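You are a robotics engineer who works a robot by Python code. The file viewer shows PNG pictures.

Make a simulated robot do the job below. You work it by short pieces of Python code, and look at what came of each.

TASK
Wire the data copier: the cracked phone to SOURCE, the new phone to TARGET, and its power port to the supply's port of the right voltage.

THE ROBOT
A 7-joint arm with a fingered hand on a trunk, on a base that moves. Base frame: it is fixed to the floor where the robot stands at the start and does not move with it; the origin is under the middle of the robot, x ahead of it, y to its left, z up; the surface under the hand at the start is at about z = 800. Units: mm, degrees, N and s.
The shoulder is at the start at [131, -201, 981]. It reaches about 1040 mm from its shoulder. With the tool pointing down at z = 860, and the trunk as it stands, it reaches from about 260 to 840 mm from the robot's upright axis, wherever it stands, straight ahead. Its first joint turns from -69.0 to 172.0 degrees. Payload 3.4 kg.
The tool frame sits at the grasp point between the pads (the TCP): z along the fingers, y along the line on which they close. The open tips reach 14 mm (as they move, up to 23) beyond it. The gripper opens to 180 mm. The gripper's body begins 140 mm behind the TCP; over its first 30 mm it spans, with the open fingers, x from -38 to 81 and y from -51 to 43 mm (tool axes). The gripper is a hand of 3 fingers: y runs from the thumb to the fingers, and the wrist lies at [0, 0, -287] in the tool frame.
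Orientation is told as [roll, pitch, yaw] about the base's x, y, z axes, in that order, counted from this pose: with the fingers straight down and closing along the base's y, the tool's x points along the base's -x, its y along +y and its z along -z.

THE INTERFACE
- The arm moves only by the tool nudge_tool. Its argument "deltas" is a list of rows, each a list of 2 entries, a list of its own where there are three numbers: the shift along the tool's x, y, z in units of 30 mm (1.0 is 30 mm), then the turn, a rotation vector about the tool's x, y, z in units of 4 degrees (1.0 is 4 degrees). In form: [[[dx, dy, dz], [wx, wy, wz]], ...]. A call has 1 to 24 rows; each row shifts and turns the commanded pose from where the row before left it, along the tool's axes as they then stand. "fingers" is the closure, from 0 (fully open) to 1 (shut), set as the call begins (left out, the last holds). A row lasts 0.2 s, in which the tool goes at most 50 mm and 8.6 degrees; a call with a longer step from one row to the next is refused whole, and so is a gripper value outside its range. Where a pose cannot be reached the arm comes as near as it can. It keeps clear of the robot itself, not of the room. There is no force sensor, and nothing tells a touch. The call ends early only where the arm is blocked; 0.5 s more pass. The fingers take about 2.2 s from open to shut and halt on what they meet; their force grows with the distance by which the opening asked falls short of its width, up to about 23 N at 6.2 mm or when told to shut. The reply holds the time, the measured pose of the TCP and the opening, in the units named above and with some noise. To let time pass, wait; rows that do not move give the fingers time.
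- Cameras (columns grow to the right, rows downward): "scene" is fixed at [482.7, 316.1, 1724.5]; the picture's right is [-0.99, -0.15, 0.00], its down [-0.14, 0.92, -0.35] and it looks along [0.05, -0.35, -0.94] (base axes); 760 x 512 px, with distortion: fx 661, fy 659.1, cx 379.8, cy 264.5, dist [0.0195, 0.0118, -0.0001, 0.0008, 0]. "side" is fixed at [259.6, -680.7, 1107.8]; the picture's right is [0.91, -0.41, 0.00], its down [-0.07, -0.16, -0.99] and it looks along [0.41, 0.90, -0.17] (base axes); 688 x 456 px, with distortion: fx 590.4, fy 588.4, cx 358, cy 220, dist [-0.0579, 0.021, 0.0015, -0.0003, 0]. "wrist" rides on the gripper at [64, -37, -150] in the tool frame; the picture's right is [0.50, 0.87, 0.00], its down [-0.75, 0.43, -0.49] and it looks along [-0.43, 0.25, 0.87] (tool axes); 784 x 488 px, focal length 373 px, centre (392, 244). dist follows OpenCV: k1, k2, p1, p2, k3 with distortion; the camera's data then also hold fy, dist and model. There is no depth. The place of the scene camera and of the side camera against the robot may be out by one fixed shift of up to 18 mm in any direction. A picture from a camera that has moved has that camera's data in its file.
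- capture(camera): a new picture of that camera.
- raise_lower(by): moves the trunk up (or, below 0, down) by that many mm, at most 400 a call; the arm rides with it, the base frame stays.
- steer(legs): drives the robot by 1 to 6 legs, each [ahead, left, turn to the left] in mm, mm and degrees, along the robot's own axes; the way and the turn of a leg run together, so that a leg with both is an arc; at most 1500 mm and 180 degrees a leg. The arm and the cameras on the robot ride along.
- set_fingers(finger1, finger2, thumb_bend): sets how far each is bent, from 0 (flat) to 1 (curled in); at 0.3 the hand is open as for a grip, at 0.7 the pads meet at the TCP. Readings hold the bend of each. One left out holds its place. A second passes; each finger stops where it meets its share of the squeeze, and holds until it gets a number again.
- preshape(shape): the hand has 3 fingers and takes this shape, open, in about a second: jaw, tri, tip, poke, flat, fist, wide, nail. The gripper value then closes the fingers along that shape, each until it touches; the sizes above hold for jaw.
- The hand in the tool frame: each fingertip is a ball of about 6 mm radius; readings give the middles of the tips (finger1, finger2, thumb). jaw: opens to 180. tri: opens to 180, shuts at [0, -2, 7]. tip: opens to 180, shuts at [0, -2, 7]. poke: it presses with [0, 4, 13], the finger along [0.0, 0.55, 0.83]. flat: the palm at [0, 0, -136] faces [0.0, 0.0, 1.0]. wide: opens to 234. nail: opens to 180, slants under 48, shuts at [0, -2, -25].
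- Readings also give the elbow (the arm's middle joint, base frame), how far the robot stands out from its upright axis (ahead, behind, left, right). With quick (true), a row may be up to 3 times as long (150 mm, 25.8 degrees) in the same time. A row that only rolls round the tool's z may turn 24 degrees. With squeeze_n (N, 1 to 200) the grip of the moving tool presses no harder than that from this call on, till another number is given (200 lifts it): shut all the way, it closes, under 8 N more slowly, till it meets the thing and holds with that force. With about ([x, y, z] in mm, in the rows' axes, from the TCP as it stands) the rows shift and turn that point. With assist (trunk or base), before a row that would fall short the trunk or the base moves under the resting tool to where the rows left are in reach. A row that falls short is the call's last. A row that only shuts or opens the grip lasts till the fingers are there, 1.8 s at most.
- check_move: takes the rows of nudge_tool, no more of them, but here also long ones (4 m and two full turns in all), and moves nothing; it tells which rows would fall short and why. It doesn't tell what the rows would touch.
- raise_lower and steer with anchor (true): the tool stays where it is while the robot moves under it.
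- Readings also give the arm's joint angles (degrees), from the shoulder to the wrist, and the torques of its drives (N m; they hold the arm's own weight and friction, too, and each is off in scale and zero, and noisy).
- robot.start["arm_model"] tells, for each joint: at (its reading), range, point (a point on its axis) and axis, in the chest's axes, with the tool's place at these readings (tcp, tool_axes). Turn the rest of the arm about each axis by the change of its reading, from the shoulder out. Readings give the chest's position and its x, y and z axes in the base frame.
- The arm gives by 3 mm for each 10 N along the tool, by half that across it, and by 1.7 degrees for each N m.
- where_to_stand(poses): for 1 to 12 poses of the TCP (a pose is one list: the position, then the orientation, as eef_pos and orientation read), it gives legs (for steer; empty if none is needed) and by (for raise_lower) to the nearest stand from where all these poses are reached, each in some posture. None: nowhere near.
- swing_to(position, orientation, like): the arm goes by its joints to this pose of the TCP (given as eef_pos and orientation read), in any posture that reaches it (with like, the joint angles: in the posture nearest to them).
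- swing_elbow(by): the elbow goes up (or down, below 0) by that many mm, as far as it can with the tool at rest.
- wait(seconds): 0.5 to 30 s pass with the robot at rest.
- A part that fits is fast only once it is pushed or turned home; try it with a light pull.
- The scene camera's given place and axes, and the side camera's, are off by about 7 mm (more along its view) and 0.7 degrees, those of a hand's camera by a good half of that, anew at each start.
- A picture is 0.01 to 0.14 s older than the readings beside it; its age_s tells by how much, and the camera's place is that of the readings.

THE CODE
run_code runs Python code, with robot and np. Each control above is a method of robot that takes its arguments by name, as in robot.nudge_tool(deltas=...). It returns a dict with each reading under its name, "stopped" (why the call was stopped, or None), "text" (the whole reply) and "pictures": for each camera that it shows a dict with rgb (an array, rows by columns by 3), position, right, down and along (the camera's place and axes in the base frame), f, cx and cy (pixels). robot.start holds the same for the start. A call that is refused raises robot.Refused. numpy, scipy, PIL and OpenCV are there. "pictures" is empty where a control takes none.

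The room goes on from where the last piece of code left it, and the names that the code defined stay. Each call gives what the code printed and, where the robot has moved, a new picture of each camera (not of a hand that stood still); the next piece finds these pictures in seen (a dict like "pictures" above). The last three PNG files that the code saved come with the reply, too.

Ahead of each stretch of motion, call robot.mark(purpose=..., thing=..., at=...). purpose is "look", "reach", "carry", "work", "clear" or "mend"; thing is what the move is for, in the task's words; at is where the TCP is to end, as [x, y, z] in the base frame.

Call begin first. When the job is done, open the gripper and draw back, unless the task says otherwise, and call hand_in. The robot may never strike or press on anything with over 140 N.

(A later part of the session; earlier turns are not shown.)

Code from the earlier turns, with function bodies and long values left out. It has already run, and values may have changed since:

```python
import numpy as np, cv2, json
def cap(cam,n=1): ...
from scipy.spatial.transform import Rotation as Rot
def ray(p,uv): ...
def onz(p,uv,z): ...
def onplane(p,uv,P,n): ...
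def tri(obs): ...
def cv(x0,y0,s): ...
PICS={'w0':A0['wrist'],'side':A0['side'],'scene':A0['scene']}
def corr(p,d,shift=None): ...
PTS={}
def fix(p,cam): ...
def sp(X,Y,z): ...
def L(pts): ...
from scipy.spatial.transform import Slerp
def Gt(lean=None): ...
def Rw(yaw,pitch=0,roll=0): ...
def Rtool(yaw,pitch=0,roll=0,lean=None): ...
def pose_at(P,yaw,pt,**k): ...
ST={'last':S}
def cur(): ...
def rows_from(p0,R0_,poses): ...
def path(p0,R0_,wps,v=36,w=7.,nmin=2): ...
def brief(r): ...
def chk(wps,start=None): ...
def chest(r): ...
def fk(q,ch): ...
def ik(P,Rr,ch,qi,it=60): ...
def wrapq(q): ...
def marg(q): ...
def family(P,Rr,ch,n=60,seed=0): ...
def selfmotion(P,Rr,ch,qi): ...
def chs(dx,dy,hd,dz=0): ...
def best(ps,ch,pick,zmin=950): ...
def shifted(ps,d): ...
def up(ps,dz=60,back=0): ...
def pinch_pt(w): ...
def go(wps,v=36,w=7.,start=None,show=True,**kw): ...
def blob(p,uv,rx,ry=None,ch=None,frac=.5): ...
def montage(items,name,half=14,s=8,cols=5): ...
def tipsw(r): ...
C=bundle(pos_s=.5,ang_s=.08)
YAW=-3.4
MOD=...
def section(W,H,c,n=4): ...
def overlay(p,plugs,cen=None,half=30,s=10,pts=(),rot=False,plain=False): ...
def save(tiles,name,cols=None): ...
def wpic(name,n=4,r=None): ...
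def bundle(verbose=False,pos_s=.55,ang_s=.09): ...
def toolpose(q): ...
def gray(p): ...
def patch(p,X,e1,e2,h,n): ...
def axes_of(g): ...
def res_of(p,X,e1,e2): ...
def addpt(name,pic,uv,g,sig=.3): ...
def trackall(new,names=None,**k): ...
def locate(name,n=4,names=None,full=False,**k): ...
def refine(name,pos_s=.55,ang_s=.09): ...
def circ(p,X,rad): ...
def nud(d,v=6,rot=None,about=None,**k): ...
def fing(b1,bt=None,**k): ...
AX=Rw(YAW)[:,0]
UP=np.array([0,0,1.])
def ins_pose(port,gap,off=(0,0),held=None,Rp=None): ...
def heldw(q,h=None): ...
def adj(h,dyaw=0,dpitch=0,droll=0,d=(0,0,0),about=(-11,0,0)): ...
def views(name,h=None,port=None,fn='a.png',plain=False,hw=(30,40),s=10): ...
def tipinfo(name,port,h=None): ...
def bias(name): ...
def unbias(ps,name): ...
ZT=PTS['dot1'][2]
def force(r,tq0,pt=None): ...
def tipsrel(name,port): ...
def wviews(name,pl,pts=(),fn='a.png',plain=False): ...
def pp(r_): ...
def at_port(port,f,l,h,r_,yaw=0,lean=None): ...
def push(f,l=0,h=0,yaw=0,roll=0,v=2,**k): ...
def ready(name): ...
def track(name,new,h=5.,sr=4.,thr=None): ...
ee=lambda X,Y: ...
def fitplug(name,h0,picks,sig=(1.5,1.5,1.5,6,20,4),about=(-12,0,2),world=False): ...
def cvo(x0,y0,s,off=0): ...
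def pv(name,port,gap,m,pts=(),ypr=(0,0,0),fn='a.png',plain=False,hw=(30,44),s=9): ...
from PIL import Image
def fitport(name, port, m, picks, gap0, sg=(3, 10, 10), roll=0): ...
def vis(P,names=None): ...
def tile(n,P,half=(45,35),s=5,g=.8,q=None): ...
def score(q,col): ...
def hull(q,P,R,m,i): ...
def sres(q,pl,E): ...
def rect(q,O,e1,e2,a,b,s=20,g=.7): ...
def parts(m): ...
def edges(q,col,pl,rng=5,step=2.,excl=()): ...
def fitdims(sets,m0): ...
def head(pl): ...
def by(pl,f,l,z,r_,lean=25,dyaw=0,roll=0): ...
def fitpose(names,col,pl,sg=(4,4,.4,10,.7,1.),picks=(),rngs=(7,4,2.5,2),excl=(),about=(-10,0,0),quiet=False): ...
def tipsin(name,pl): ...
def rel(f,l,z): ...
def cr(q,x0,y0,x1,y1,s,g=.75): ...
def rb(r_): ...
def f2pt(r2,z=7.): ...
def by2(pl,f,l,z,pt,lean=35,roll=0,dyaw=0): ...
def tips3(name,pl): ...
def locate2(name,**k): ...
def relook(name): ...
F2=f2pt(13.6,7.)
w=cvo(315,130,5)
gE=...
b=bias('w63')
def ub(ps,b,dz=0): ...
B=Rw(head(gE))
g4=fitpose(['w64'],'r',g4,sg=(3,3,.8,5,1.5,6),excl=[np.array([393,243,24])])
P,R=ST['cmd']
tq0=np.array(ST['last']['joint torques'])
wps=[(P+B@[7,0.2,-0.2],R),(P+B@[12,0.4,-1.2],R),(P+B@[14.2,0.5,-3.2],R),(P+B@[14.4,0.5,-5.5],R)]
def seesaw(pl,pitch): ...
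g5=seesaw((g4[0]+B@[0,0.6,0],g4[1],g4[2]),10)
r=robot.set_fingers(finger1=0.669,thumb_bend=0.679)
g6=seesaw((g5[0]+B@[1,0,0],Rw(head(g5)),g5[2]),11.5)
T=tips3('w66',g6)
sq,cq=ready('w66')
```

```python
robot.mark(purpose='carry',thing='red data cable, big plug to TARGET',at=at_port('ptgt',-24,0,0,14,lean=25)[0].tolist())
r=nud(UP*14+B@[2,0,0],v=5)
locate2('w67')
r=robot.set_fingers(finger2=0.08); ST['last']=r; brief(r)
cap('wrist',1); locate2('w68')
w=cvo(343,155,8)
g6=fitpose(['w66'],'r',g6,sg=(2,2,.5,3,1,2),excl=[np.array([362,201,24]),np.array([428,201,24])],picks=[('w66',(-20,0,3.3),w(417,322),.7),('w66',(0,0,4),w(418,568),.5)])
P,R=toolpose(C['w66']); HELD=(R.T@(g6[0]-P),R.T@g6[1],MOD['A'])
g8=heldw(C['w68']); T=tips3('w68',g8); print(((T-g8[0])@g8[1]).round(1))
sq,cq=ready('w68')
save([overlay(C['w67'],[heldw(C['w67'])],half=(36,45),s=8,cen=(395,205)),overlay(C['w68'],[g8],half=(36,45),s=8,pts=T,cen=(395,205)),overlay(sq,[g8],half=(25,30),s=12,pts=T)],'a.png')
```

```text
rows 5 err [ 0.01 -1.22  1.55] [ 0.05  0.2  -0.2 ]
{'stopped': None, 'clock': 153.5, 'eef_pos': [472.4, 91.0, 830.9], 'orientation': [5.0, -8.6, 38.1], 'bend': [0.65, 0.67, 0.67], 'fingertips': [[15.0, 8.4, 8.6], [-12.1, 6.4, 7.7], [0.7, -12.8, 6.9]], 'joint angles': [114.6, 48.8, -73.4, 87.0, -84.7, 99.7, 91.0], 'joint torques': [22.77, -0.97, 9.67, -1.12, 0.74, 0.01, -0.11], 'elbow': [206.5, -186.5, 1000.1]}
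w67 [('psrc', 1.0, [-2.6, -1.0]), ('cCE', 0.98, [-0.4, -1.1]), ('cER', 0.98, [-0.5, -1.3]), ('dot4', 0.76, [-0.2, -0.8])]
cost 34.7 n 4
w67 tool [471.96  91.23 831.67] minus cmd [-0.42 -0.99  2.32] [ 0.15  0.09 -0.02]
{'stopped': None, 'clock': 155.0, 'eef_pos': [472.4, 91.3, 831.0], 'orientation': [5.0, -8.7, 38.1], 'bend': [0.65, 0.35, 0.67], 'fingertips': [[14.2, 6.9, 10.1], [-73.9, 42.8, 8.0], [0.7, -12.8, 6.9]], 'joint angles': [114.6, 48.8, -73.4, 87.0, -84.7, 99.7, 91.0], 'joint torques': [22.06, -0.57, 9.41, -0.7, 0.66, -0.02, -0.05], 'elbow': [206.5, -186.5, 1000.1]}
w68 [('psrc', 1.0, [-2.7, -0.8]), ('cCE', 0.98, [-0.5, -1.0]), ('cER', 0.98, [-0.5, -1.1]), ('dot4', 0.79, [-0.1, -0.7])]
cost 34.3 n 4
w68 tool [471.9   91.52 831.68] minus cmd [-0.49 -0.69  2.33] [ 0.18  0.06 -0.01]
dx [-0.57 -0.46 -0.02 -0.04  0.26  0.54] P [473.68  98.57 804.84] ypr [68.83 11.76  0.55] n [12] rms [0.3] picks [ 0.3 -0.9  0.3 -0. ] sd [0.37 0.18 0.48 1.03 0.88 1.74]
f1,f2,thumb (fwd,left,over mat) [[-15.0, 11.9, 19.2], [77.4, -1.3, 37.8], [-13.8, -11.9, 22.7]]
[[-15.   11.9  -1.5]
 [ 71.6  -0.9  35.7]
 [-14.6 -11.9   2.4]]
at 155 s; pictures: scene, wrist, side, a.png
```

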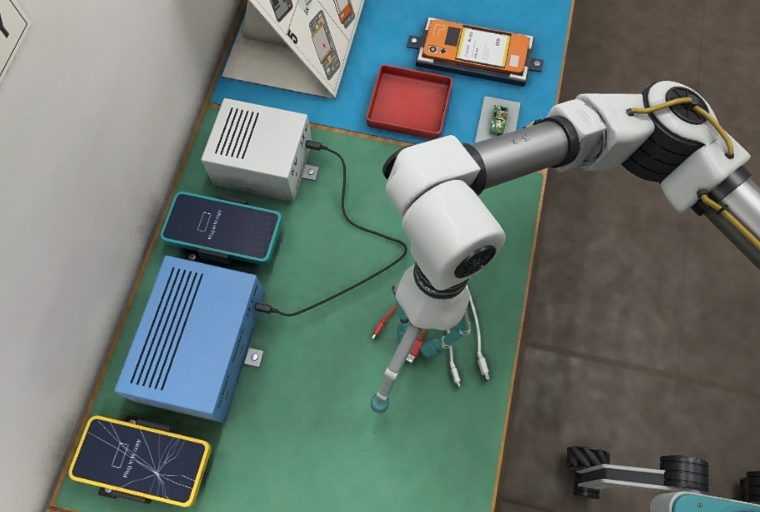

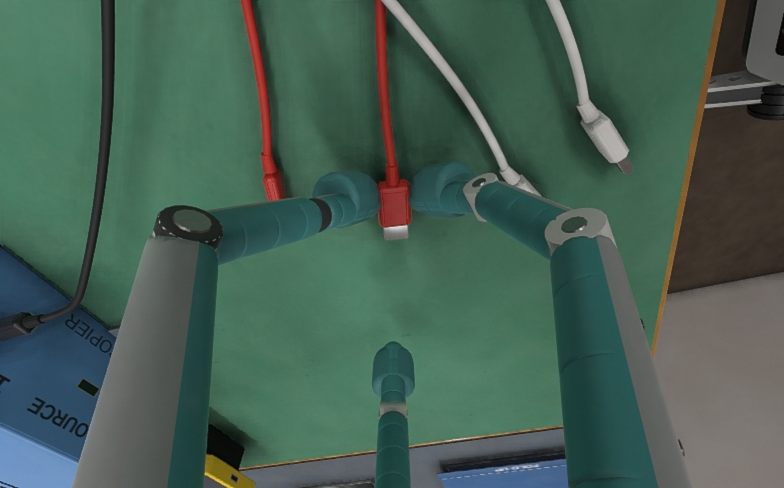

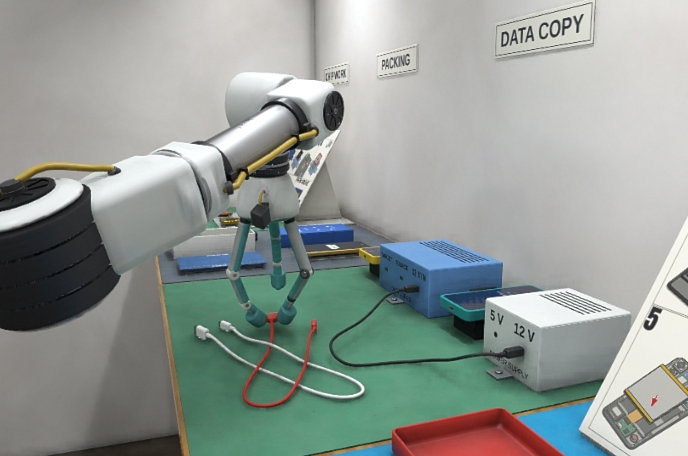

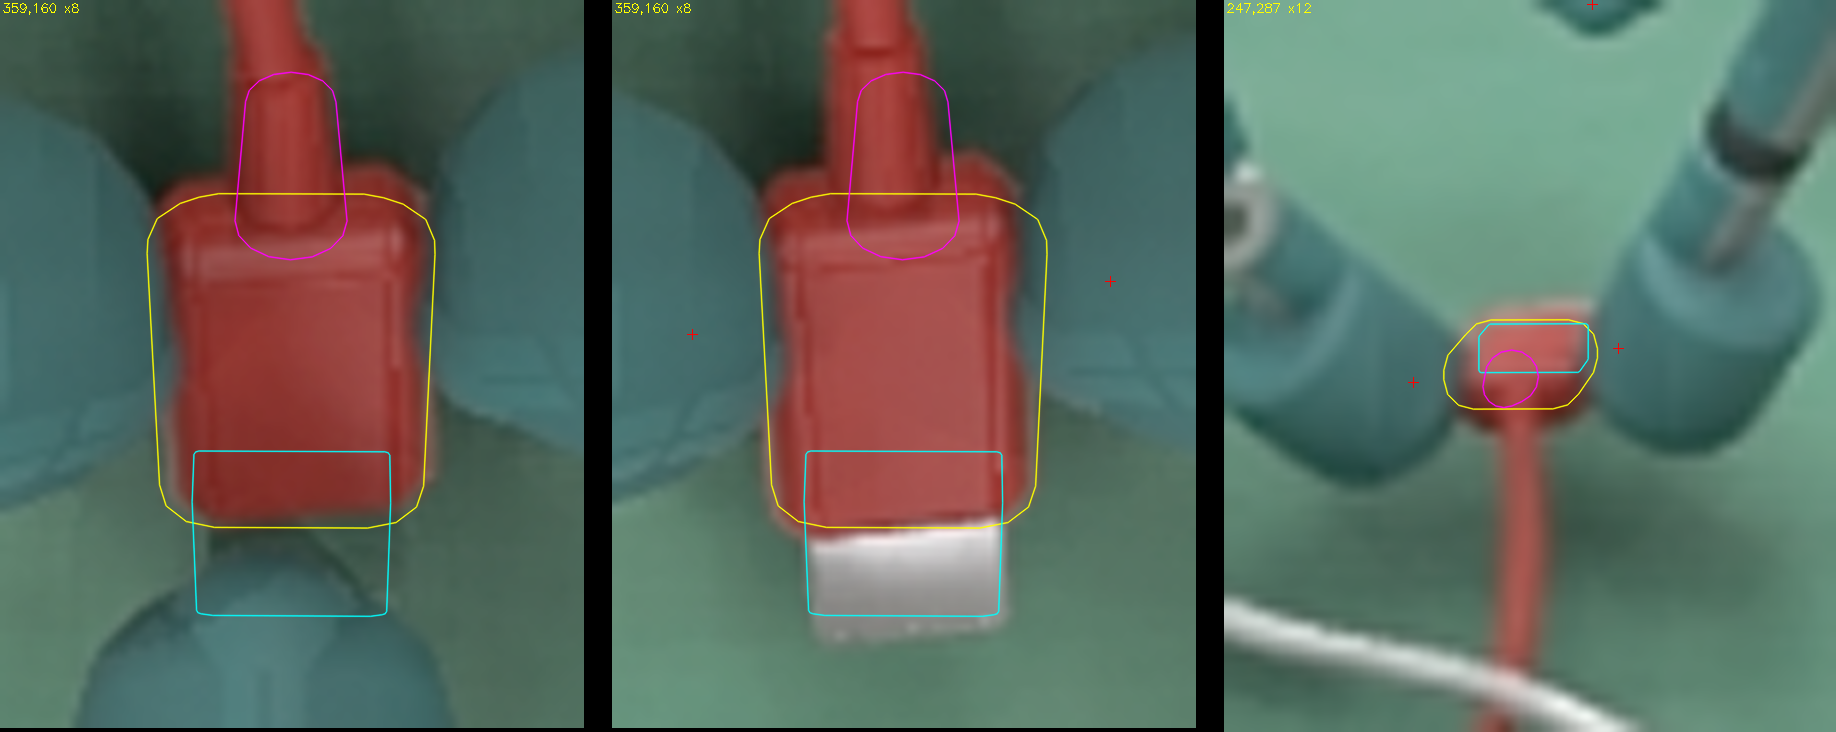

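```python
w=cvo(359,160,8,612); sd=cvo(247,287,12,1224)
def fitheld(name,h0,col,picks,sg=(1.,1.,1.2,6,12,8),excl=None,rngs=(3,2),about=(-14,0,0)):
    ex=excl if excl is not None else [np.array([364,200,23]),np.array([428,199,23])]
    pl=fitpose([name],col,heldw(C[name],h0),sg=sg,picks=picks,excl=ex,rngs=rngs,about=about)
    P,R=toolpose(C[name]); h=(R.T@(pl[0]-P),R.T@pl[1],pl[2])
    T=P+PICS[name]['tips'][[0,2]]@R.T; print('tips in plug',((T-pl[0])@pl[1]).round(1).tolist()); return h
pk=[('w68',(11,-5.7,1.7),w(815,642),.6),('w68',(11,5.7,1.7),w(1006,626),.6),('w68',(0,-4.6,4),w(825,540),.6),('w68',(0,4.6,4),w(980,522),.6),('w68',(-20.2,0,3.2),w(888,232),.7),('w68',(-29.5,0,2.4),w(873,53),1.),(sq,(0,0,4),sd(None,305),.8),(sq,(-21,0,-3),sd(None,427),.8)]
H1=fitheld('w68',HELD,'r',pk)
g8=heldw(C['w68'],H1)
save([overlay(C['w68'],[g8],half=(36,45),s=8,cen=(395,205)),overlay(sq,[g8],half=(25,30),s=12),overlay(cq,[g8],half=(22,25),s=14)],'a.png')
```

```text
dx [-0.94 -0.85 -0.84  3.17 -9.06 -3.69] P [473.74  98.78 819.81] ypr [71.26  2.66 -3.07] n [14] rms [0.57] picks [ 0.5  0.4 -1.3  1.1  0.1 -2.1  0.1 -0.6 -0.4 -0.1  0.5  2.9  0.7 -0.7] sd [0.63 0.18 0.95 0.72 1.12 2.47]
tips in plug [[-13.8, 12.8, 0.4], [-13.8, -11.2, 2.6]]
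at 155 s; pictures: a.png
```

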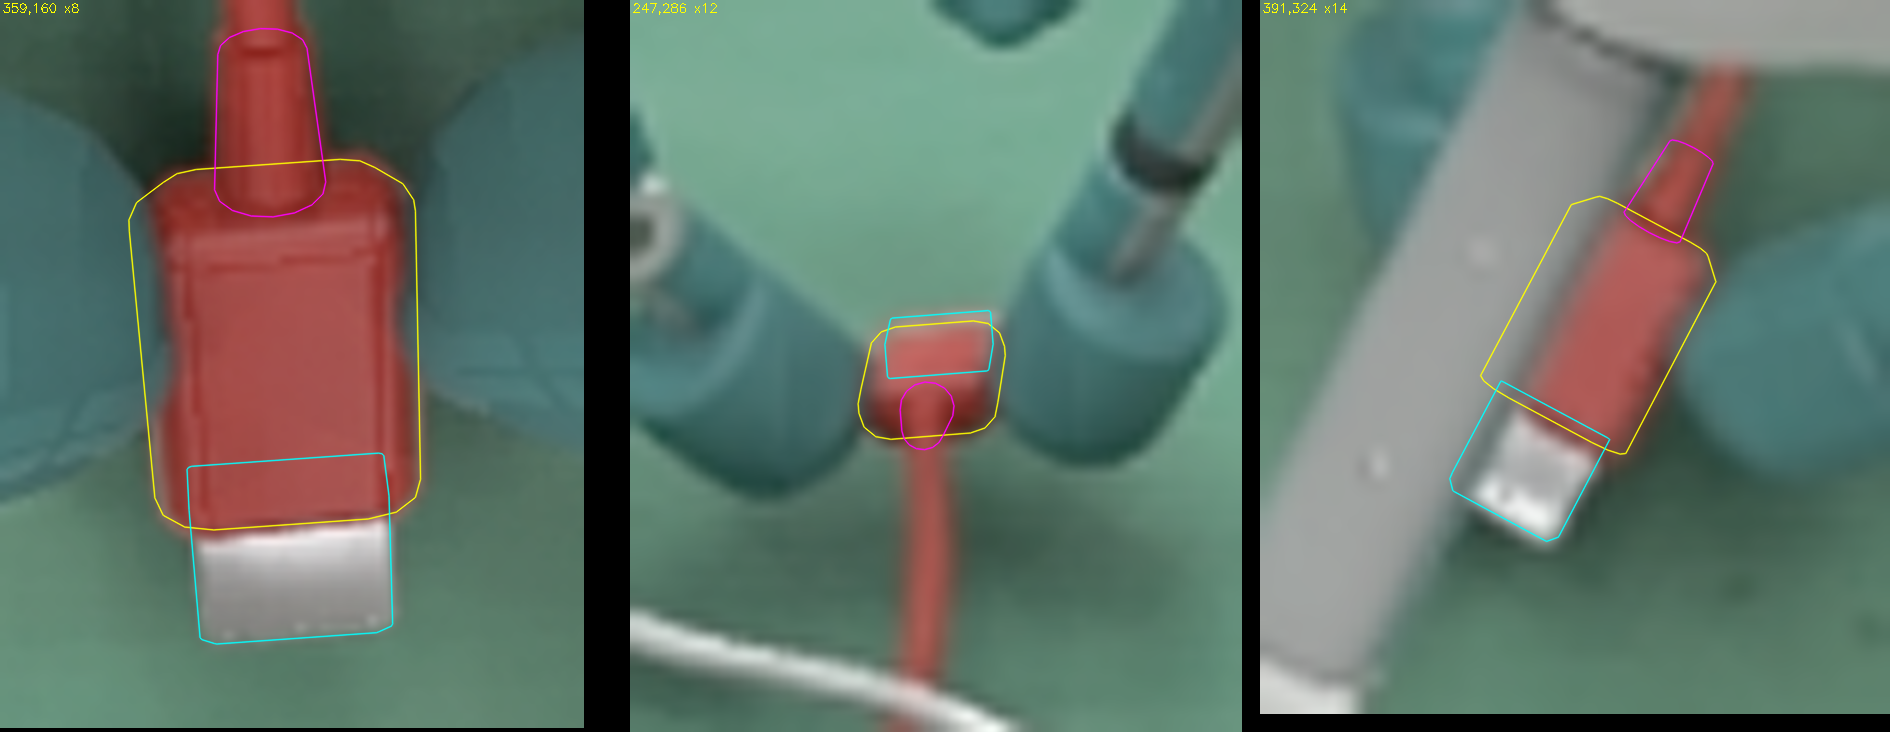

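```python
HELD=H1
cq0=ready('w68')[1]
print('wall',[onz(cq0,uv,801.).round() for uv in [(200,100),(130,280),(52,495)]])
pre=ins_pose('ptgt',22,off=(0,8))
print('hand lean etc',Rot.from_matrix(Rw(YAW).T@pre[1]@Gt(13)).as_euler('ZYX',degrees=True))
P,R=ST['cmd']; sl=Slerp([0,1],Rot.from_matrix([R,pre[1]]))
wps=[(np.array([510,140,843.]),sl(.22).as_matrix()),(np.array([585,192,854.]),sl(.68).as_matrix()),(pre[0]-AX*14,sl(.97).as_matrix()),pre]
print(pre[0]); chk(wps+[ins_pose('ptgt',-11)],ST['cmd'])
r=go(wps,v=20,w=5.5)
locate2('w69'); tipinfo('w69','ptgt')
g8=heldw(C['w69']); sq,cq=ready('w69')
save([overlay(C['w69'],[g8],half=(36,50),s=8,cen=(395,215),pts=[PTS['ptgt']]),overlay(sq,[g8],half=(25,30),s=12,pts=[PTS['ptgt']]),overlay(cq,[g8],half=(22,25),s=14)],'a.png')
```

```text
wall [array([ 873., -262.,  801.]), array([893.,  55., 801.]), array([902., 355., 801.])]
hand lean etc [-2.57  0.37  3.09]
[662.71 199.24 860.04]
every row is in reach
fingertips at the last pose, as now bent (base frame): [[692.0, 210.0, 843.0], [785.0, 186.0, 867.0], [690.0, 185.0, 842.0]]
rows 17 err [-4.71  8.96 12.16] [ 0.54 -1.61  1.12]
{'stopped': None, 'clock': 159.1, 'eef_pos': [658.0, 208.2, 872.2], 'orientation': [10.5, -10.3, -36.2], 'bend': [0.66, 0.55, 0.69], 'fingertips': [[12.5, 7.3, 10.6], [-30.3, 24.8, 5.7], [0.2, -14.1, 9.9]], 'joint angles': [122.1, 17.1, -77.6, 45.5, -98.7, 93.7, 153.3], 'joint torques': [20.52, 7.87, 1.19, -6.21, -4.09, -0.48, 0.41], 'elbow': [300.6, -2.0, 1051.7]}
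w69 [('psrc', 0.98, [-2.0, 1.7]), ('ptgt', 0.98, [-1.4, 1.7]), ('cCE', 0.97, [0.6, 1.5]), ('cET', 0.96, [-0.1, 1.6])]
cost 42.9 n 4
w69 tool [656.49 209.27 872.18] minus cmd [-6.22 10.02 12.15] [ 0.69 -1.52  1.13]
tip: gap 28.54 left 10.17 up 20.67 ypr [ 1.12 -1.48  0.76]
at 159 s; pictures: scene, wrist, side, a.png
```

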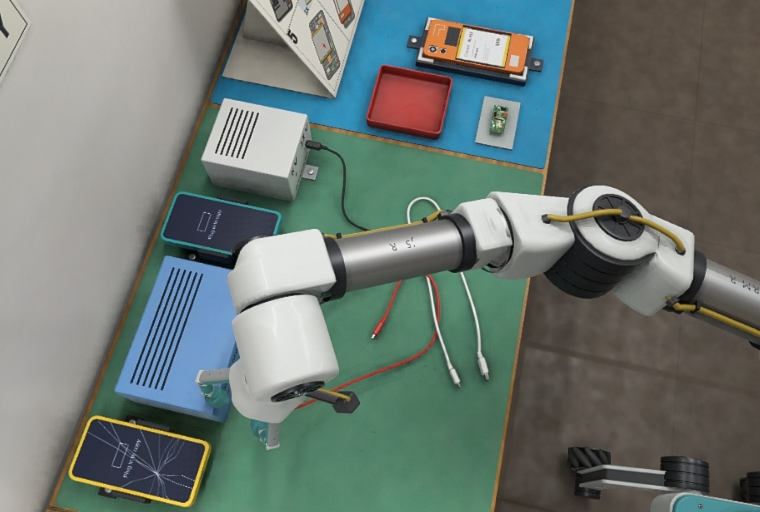

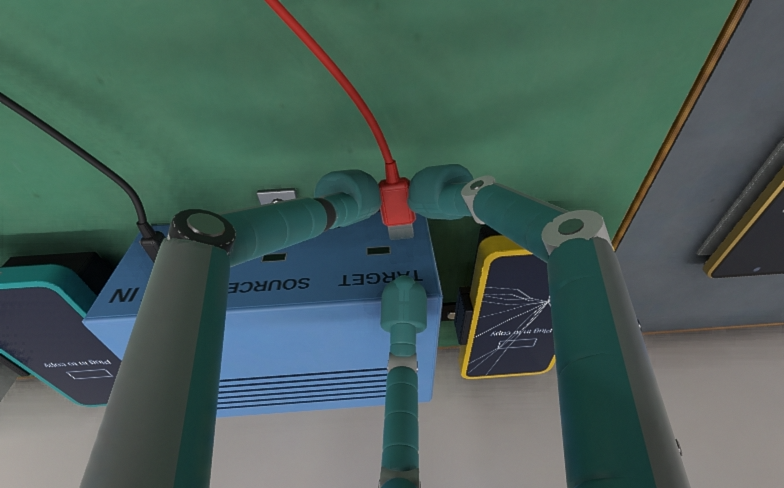

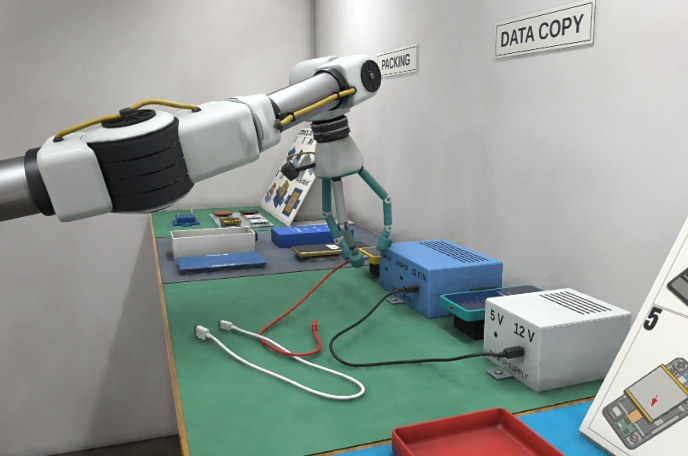

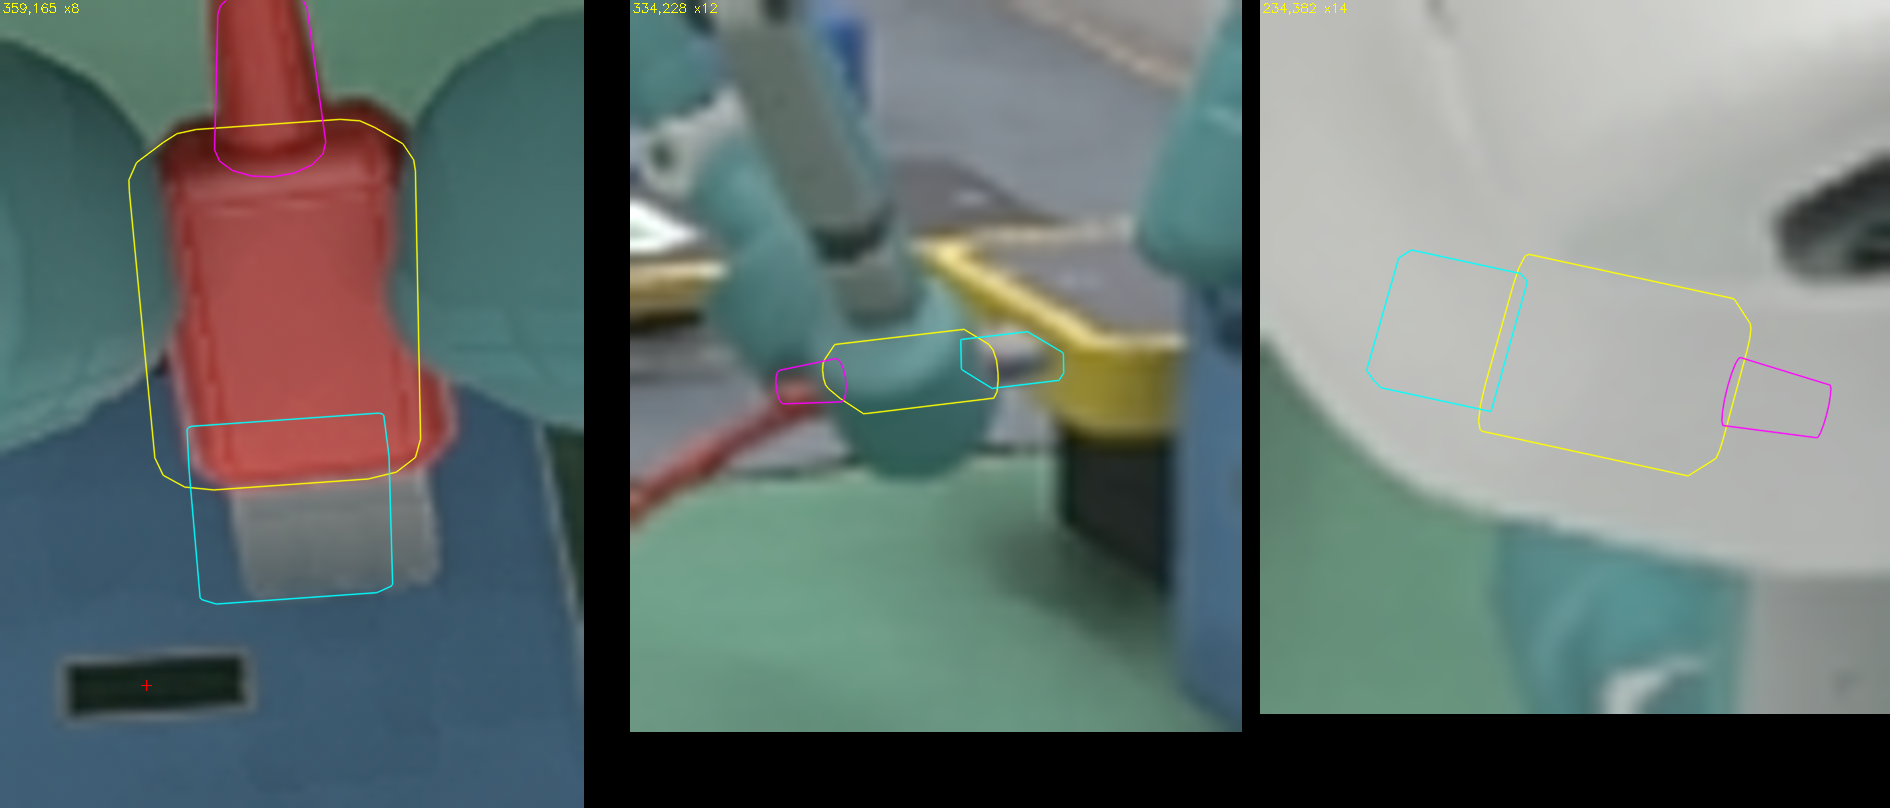

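```python
r=ST['last']; print(r['text'])
q=np.array(r['joint angles']); p,R,pts,axs=fk(q,chest(r)); tipw=p+R@np.array(r['fingertips'][1])
J=np.cross(axs,tipw-pts)/1000; tqx=np.array([29.5,-1.0,7.5,0,0.3,-0.3,-0.05]); wv=1/np.array([2,2,1,1,.2,.2,.1])
print('tip',tipw,'force',np.linalg.lstsq(J*wv[:,None],(np.array(r['joint torques'])-tqx)*wv,rcond=None)[0])
sq,cq=ready('w69'); s0,c0=ready('w68')
save([cr(s0,320,170,520,330,4,1),cr(sq,320,170,520,330,4,1)],'a.png')
d=np.abs(sq['rgb'].astype(int)-s0['rgb']).sum(2); Image.fromarray(cv2.resize(np.clip(d[170:400,300:660]*2,0,255).astype(np.uint8),None,fx=4,fy=4)).save('b.png')
save([cr(C[n],340,320,450,460,4,1) for n in ['w60','w61','w68','w53']],'c.png')
```

```text
clock: 159.1
eef_pos: [658.0, 208.2, 872.2]
orientation: [10.5, -10.3, -36.2]
grip_width: 9.1
shape: fingers
bend: [0.66, 0.55, 0.69]
fingertips: [[12.5, 7.3, 10.6], [-30.3, 24.8, 5.7], [0.2, -14.1, 9.9]]
joint angles: [122.1, 17.1, -77.6, 45.5, -98.7, 93.7, 153.3]
joint torques: [20.52, 7.87, 1.19, -6.21, -4.09, -0.48, 0.41]
elbow: [300.6, -2.0, 1051.7]
joints allow a turn about the tool's z of: [20.0, -320.0]
trunk travel left (down, up): [-94.0, 448.0]
robot x, y, heading: [-202.0, 285.7, -0.1]
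stands out: [920.0, 272.0, 260.0, 362.0]
chest position: [-85.3, 285.0, 985.9]
chest axes: [[0.9256, 0.0002, -0.3784], [-0.0002, 1.0, 0.0], [0.3784, 0.0001, 0.9256]]
tip [692.46 214.39 880.29] force [ 11.48  -9.53 -12.58]
at 159 s; pictures: a.png, b.png, c.png
```

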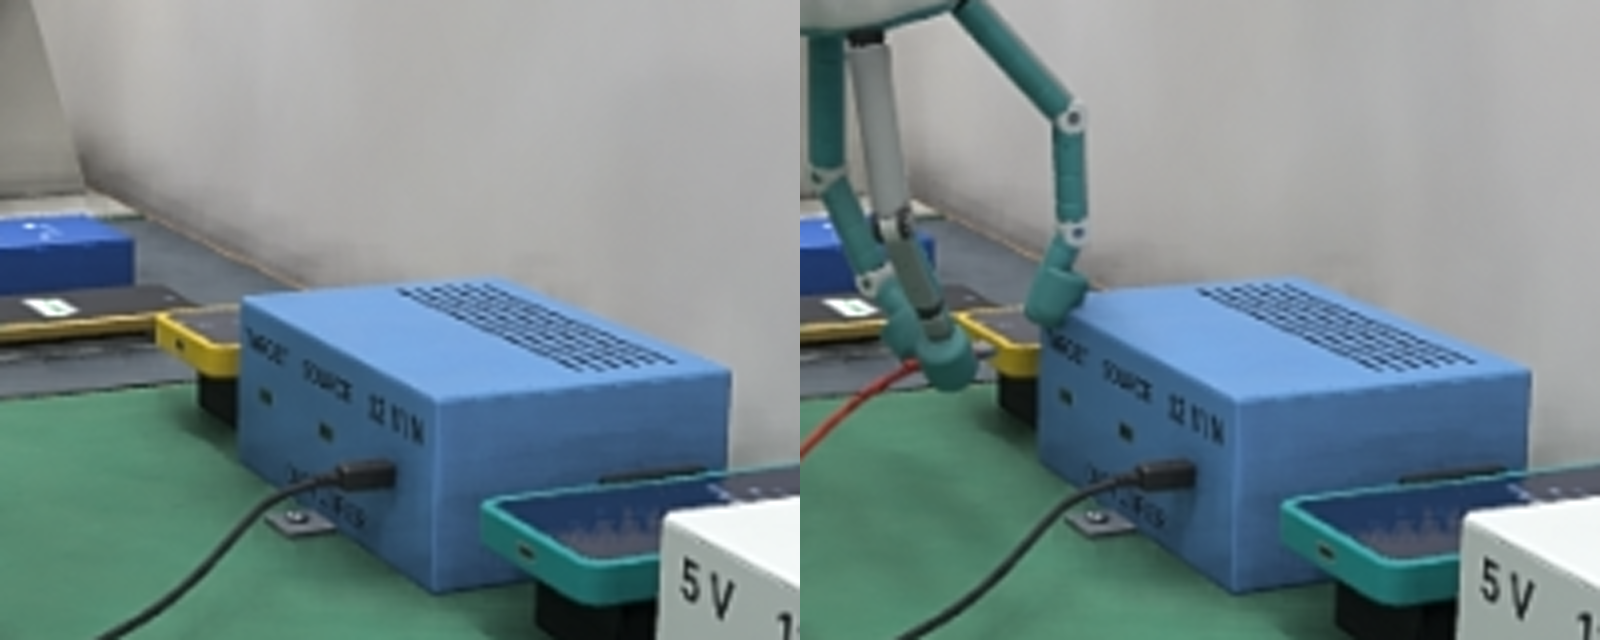

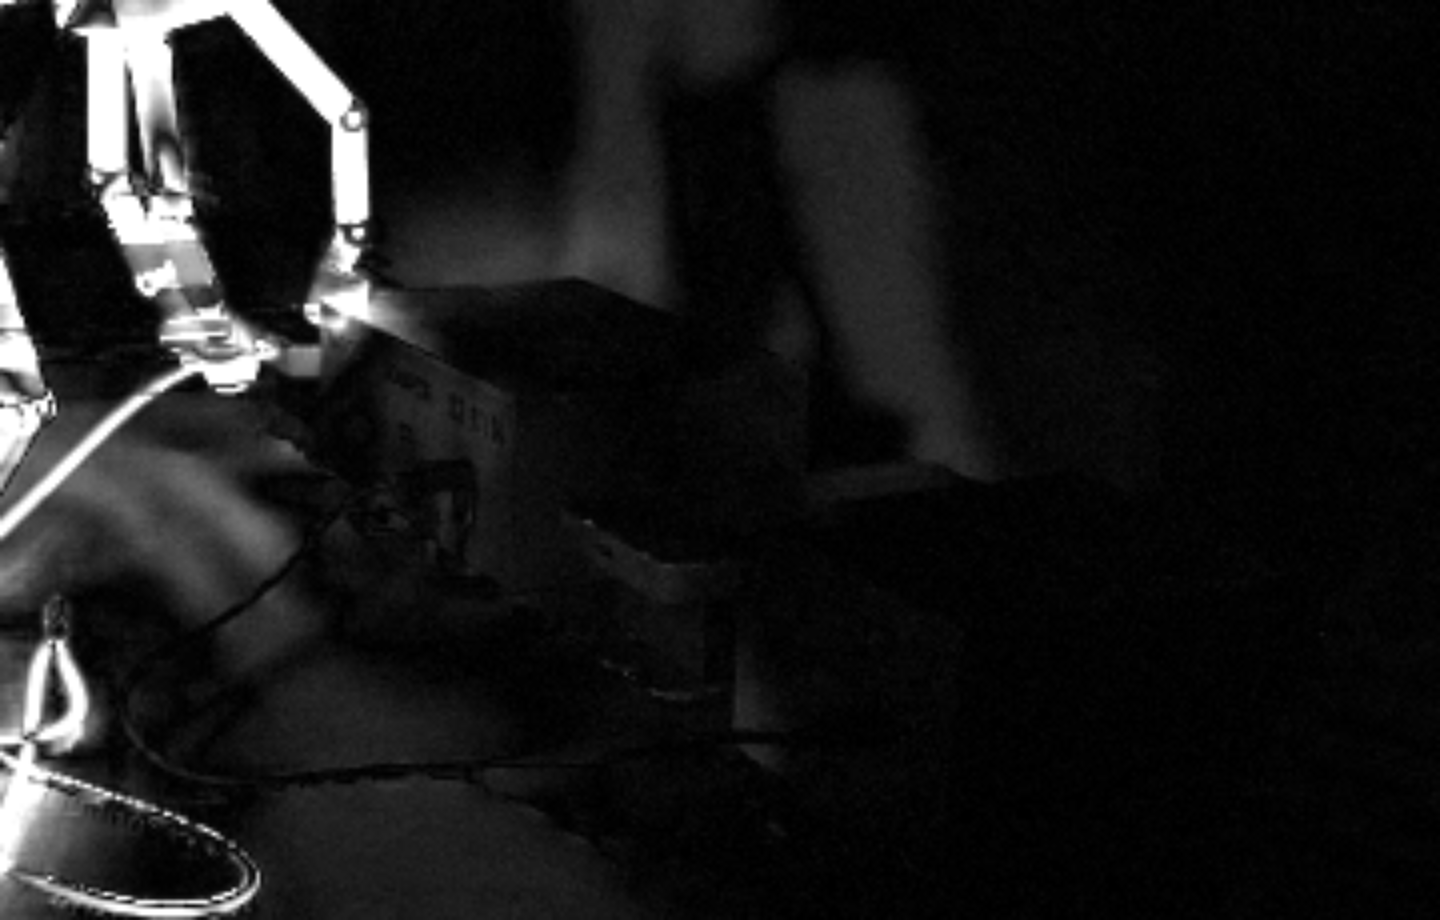

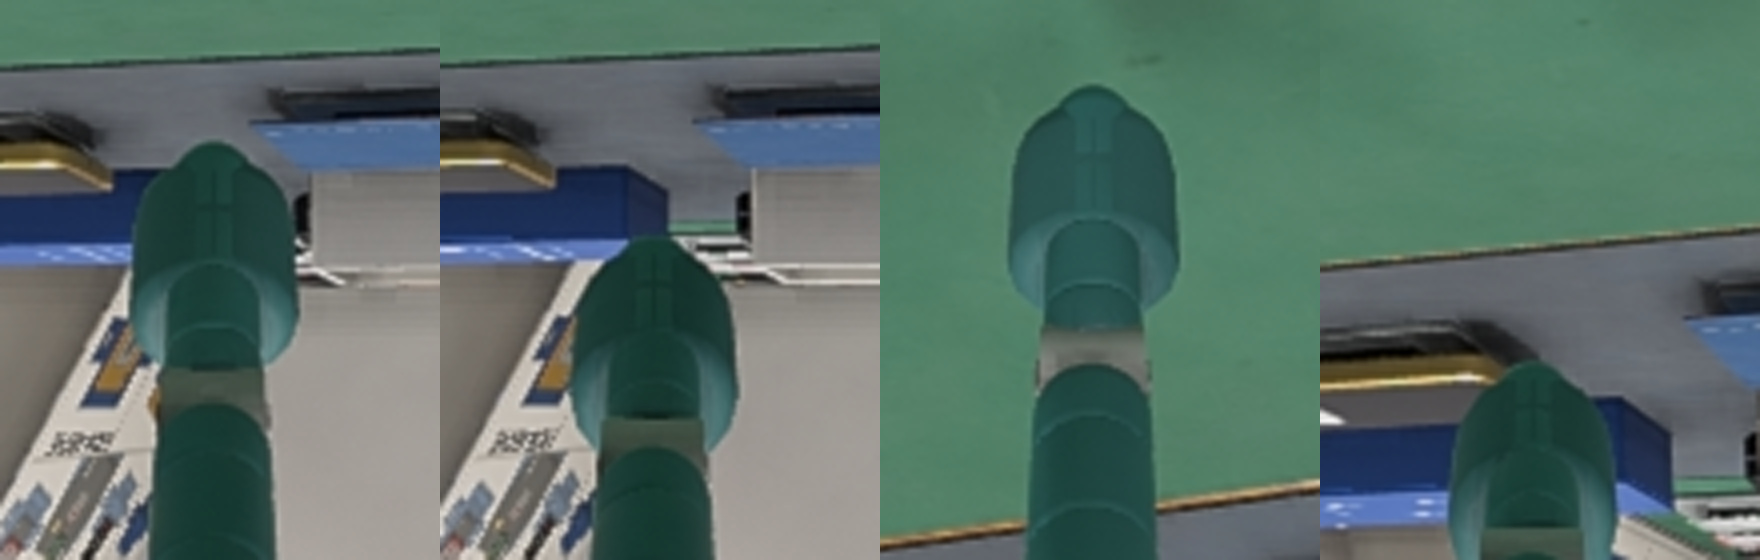

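```python
P,R=ST['cmd']
wps=[(P+UP*13-AX*10,R),(P+UP*27-AX*14,R)]
robot.mark(purpose='mend',thing='spare finger caught on the copier',at=wps[-1][0].tolist())
r=go(wps,v=5)
locate2('w70'); tipinfo('w70','ptgt')
g8=heldw(C['w70']); sq,cq=ready('w70')
save([overlay(C['w70'],[g8],half=(36,50),s=8,cen=(395,215),pts=[PTS['ptgt']]),overlay(sq,[g8],half=(25,30),s=12,pts=[PTS['ptgt']]),overlay(cq,[g8],half=(22,25),s=14)],'a.png')
```

```text
rows 9 err [ 1.07 -0.87  2.96] [ 0.28 -0.31 -0.06]
{'stopped': None, 'clock': 161.6, 'eef_pos': [649.8, 199.2, 890.0], 'orientation': [9.5, -9.4, -37.2], 'bend': [0.65, 0.28, 0.68], 'fingertips': [[16.1, 6.5, 6.1], [-85.7, 49.1, 1.2], [-0.7, -11.3, 8.5]], 'joint angles': [123.9, 17.4, -77.3, 45.8, -98.1, 96.8, 154.5], 'joint torques': [28.46, -0.17, 7.23, -0.25, 0.55, -0.07, -0.05], 'elbow': [298.1, 0.6, 1066.7]}
w70 [('psrc', 0.98, [-2.7, 0.8]), ('ptgt', 0.96, [-2.3, 0.7]), ('cCE', 0.96, [-0.1, 0.7]), ('cET', 0.97, [-0.5, 0.8]), ('cAR', 0.96, [-0.6, 0.9])]
cost 52.3 n 5
w70 tool [648.51 200.3  889.44] minus cmd [-0.22  0.22  2.41] [ 0.44 -0.2   0.  ]
tip: gap 36.20 left 0.30 up 37.48 ypr [ 0.   -0.18  0.45]
at 162 s; pictures: scene, wrist, side, a.png
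```

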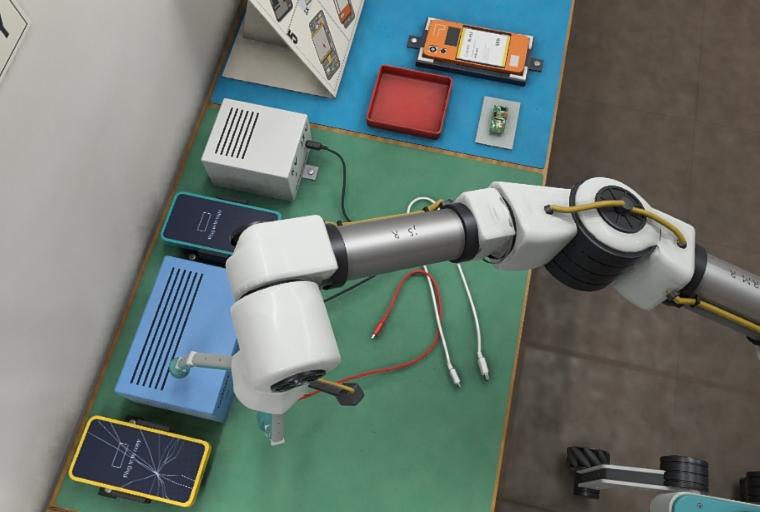

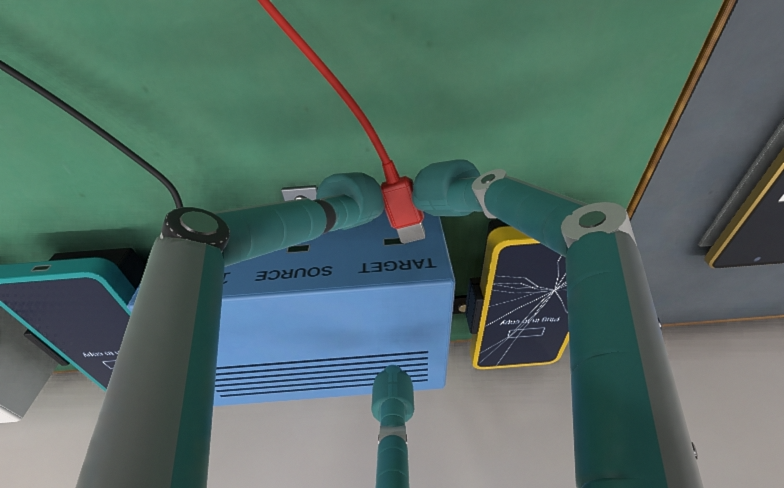

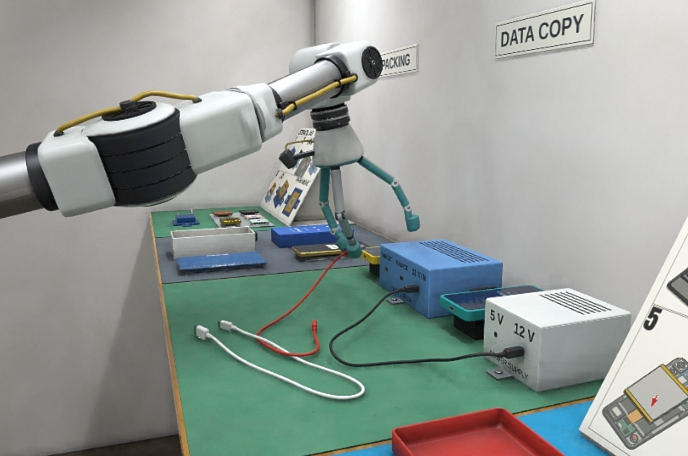

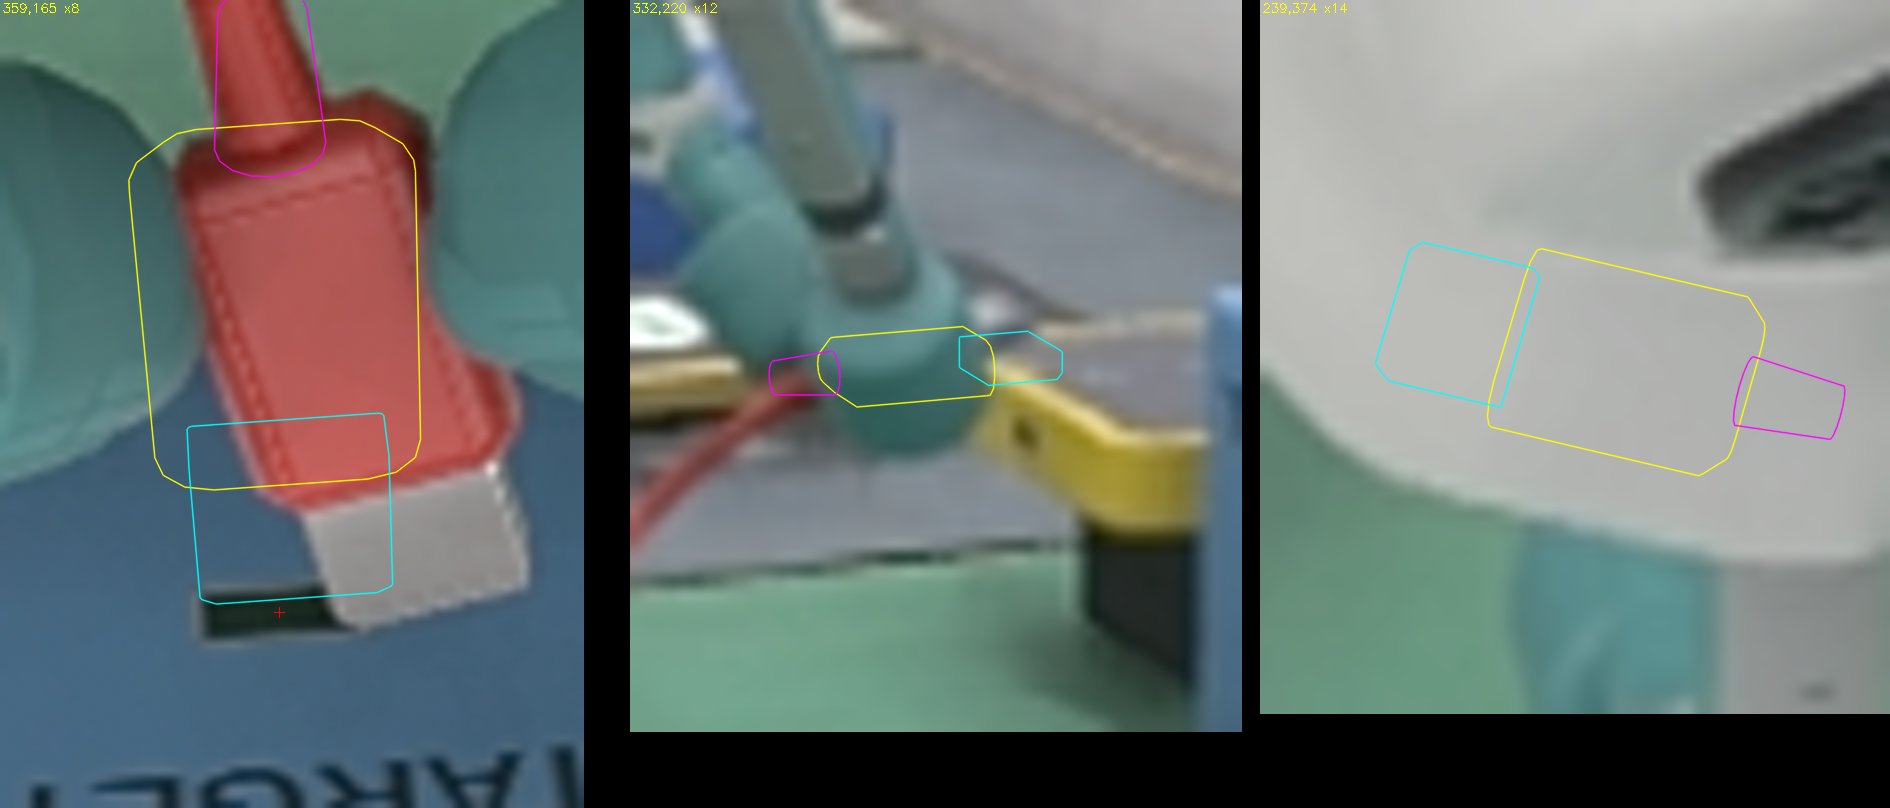

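```python
w=cvo(359,165,8); sd=cvo(332,220,12,630)
h0=adj(HELD,13,-12,-3,(0,1.5,0),about=(-14,0,0))
pk=[('w70',(11,-5.7,1.7),w(345,632),.7),('w70',(11,5.7,1.7),w(530,583),.7),('w70',(0,-4.6,4),w(305,512),.7),('w70',(0,4.6,4),w(470,462),.7),('w70',(-20.2,0,3.2),w(275,165),.7),(sq,(6,0,2.25),sd(992,303),1.),(sq,(-29.5,0,0),sd(775,400),1.)]
H2=fitheld('w70',h0,'r',pk,sg=(1.5,1.5,1.5,8,12,8))
g8=heldw(C['w70'],H2); tipinfo('w70','ptgt',H2)
save([overlay(C['w70'],[g8],half=(40,50),s=8,cen=(400,210)),overlay(sq,[g8],half=(25,30),s=12)],'a.png')
```

```text
dx [-0.18  0.84 -0.14  2.64  1.79  4.64] P [655.92 206.9  880.39] ypr [ 11.15 -10.44   2.13] n [20] rms [0.37] picks [ 0.3  0.3 -0.6  1.   0.9 -2.2 -1.6 -0.3  1.1  0.7 -0.6  0.5  0.6  0. ] sd [0.56 0.19 0.8  1.23 1.54 3.21]
tips in plug [[-12.5, 11.3, 3.5], [-14.2, -13.2, 2.1]]
tip: gap 37.78 left 8.81 up 41.84 ypr [ 14.55 -10.44   2.13]
at 162 s; pictures: a.png
```

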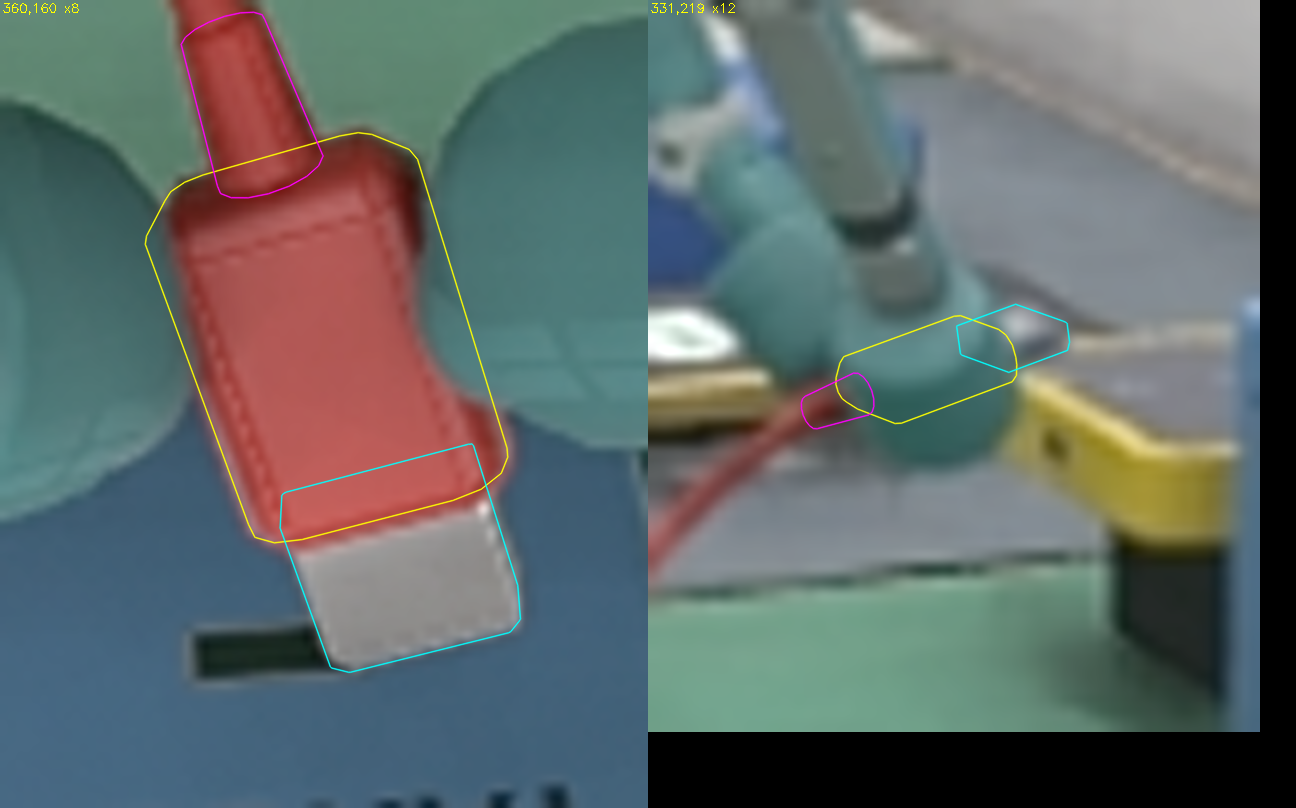

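```python
r=robot.set_fingers(finger2=0.0); ST['last']=r; brief(r)
cap('wrist',1); locate2('w71')
g8=heldw(C['w71'],H2); sq,cq=ready('w71')
save([overlay(C['w71'],[g8],half=(40,50),s=8,cen=(400,210)),overlay(sq,[g8],half=(25,30),s=12)],'a.png')
```

```text
{'stopped': None, 'clock': 162.9, 'eef_pos': [649.8, 198.9, 889.6], 'orientation': [9.5, -9.4, -37.2], 'bend': [0.65, 0.04, 0.68], 'fingertips': [[16.4, 7.0, 7.5], [-116.8, 66.3, -13.5], [-0.7, -11.3, 8.5]], 'joint angles': [123.9, 17.4, -77.3, 45.8, -98.1, 96.7, 154.4], 'joint torques': [28.23, -0.5, 7.07, -0.21, 0.59, -0.15, -0.08], 'elbow': [298.1, 0.6, 1066.7]}
w71 [('psrc', 0.98, [-2.7, 0.8]), ('cCE', 0.96, [-0.1, 0.8]), ('cET', 0.95, [-0.5, 0.8]), ('cAR', 0.96, [-0.6, 0.8])]
cost 33.6 n 4
w71 tool [648.58 199.65 888.83] minus cmd [-0.15 -0.42  1.79] [ 0.38 -0.19 -0.04]
at 164 s; pictures: scene, wrist, side, a.png
```

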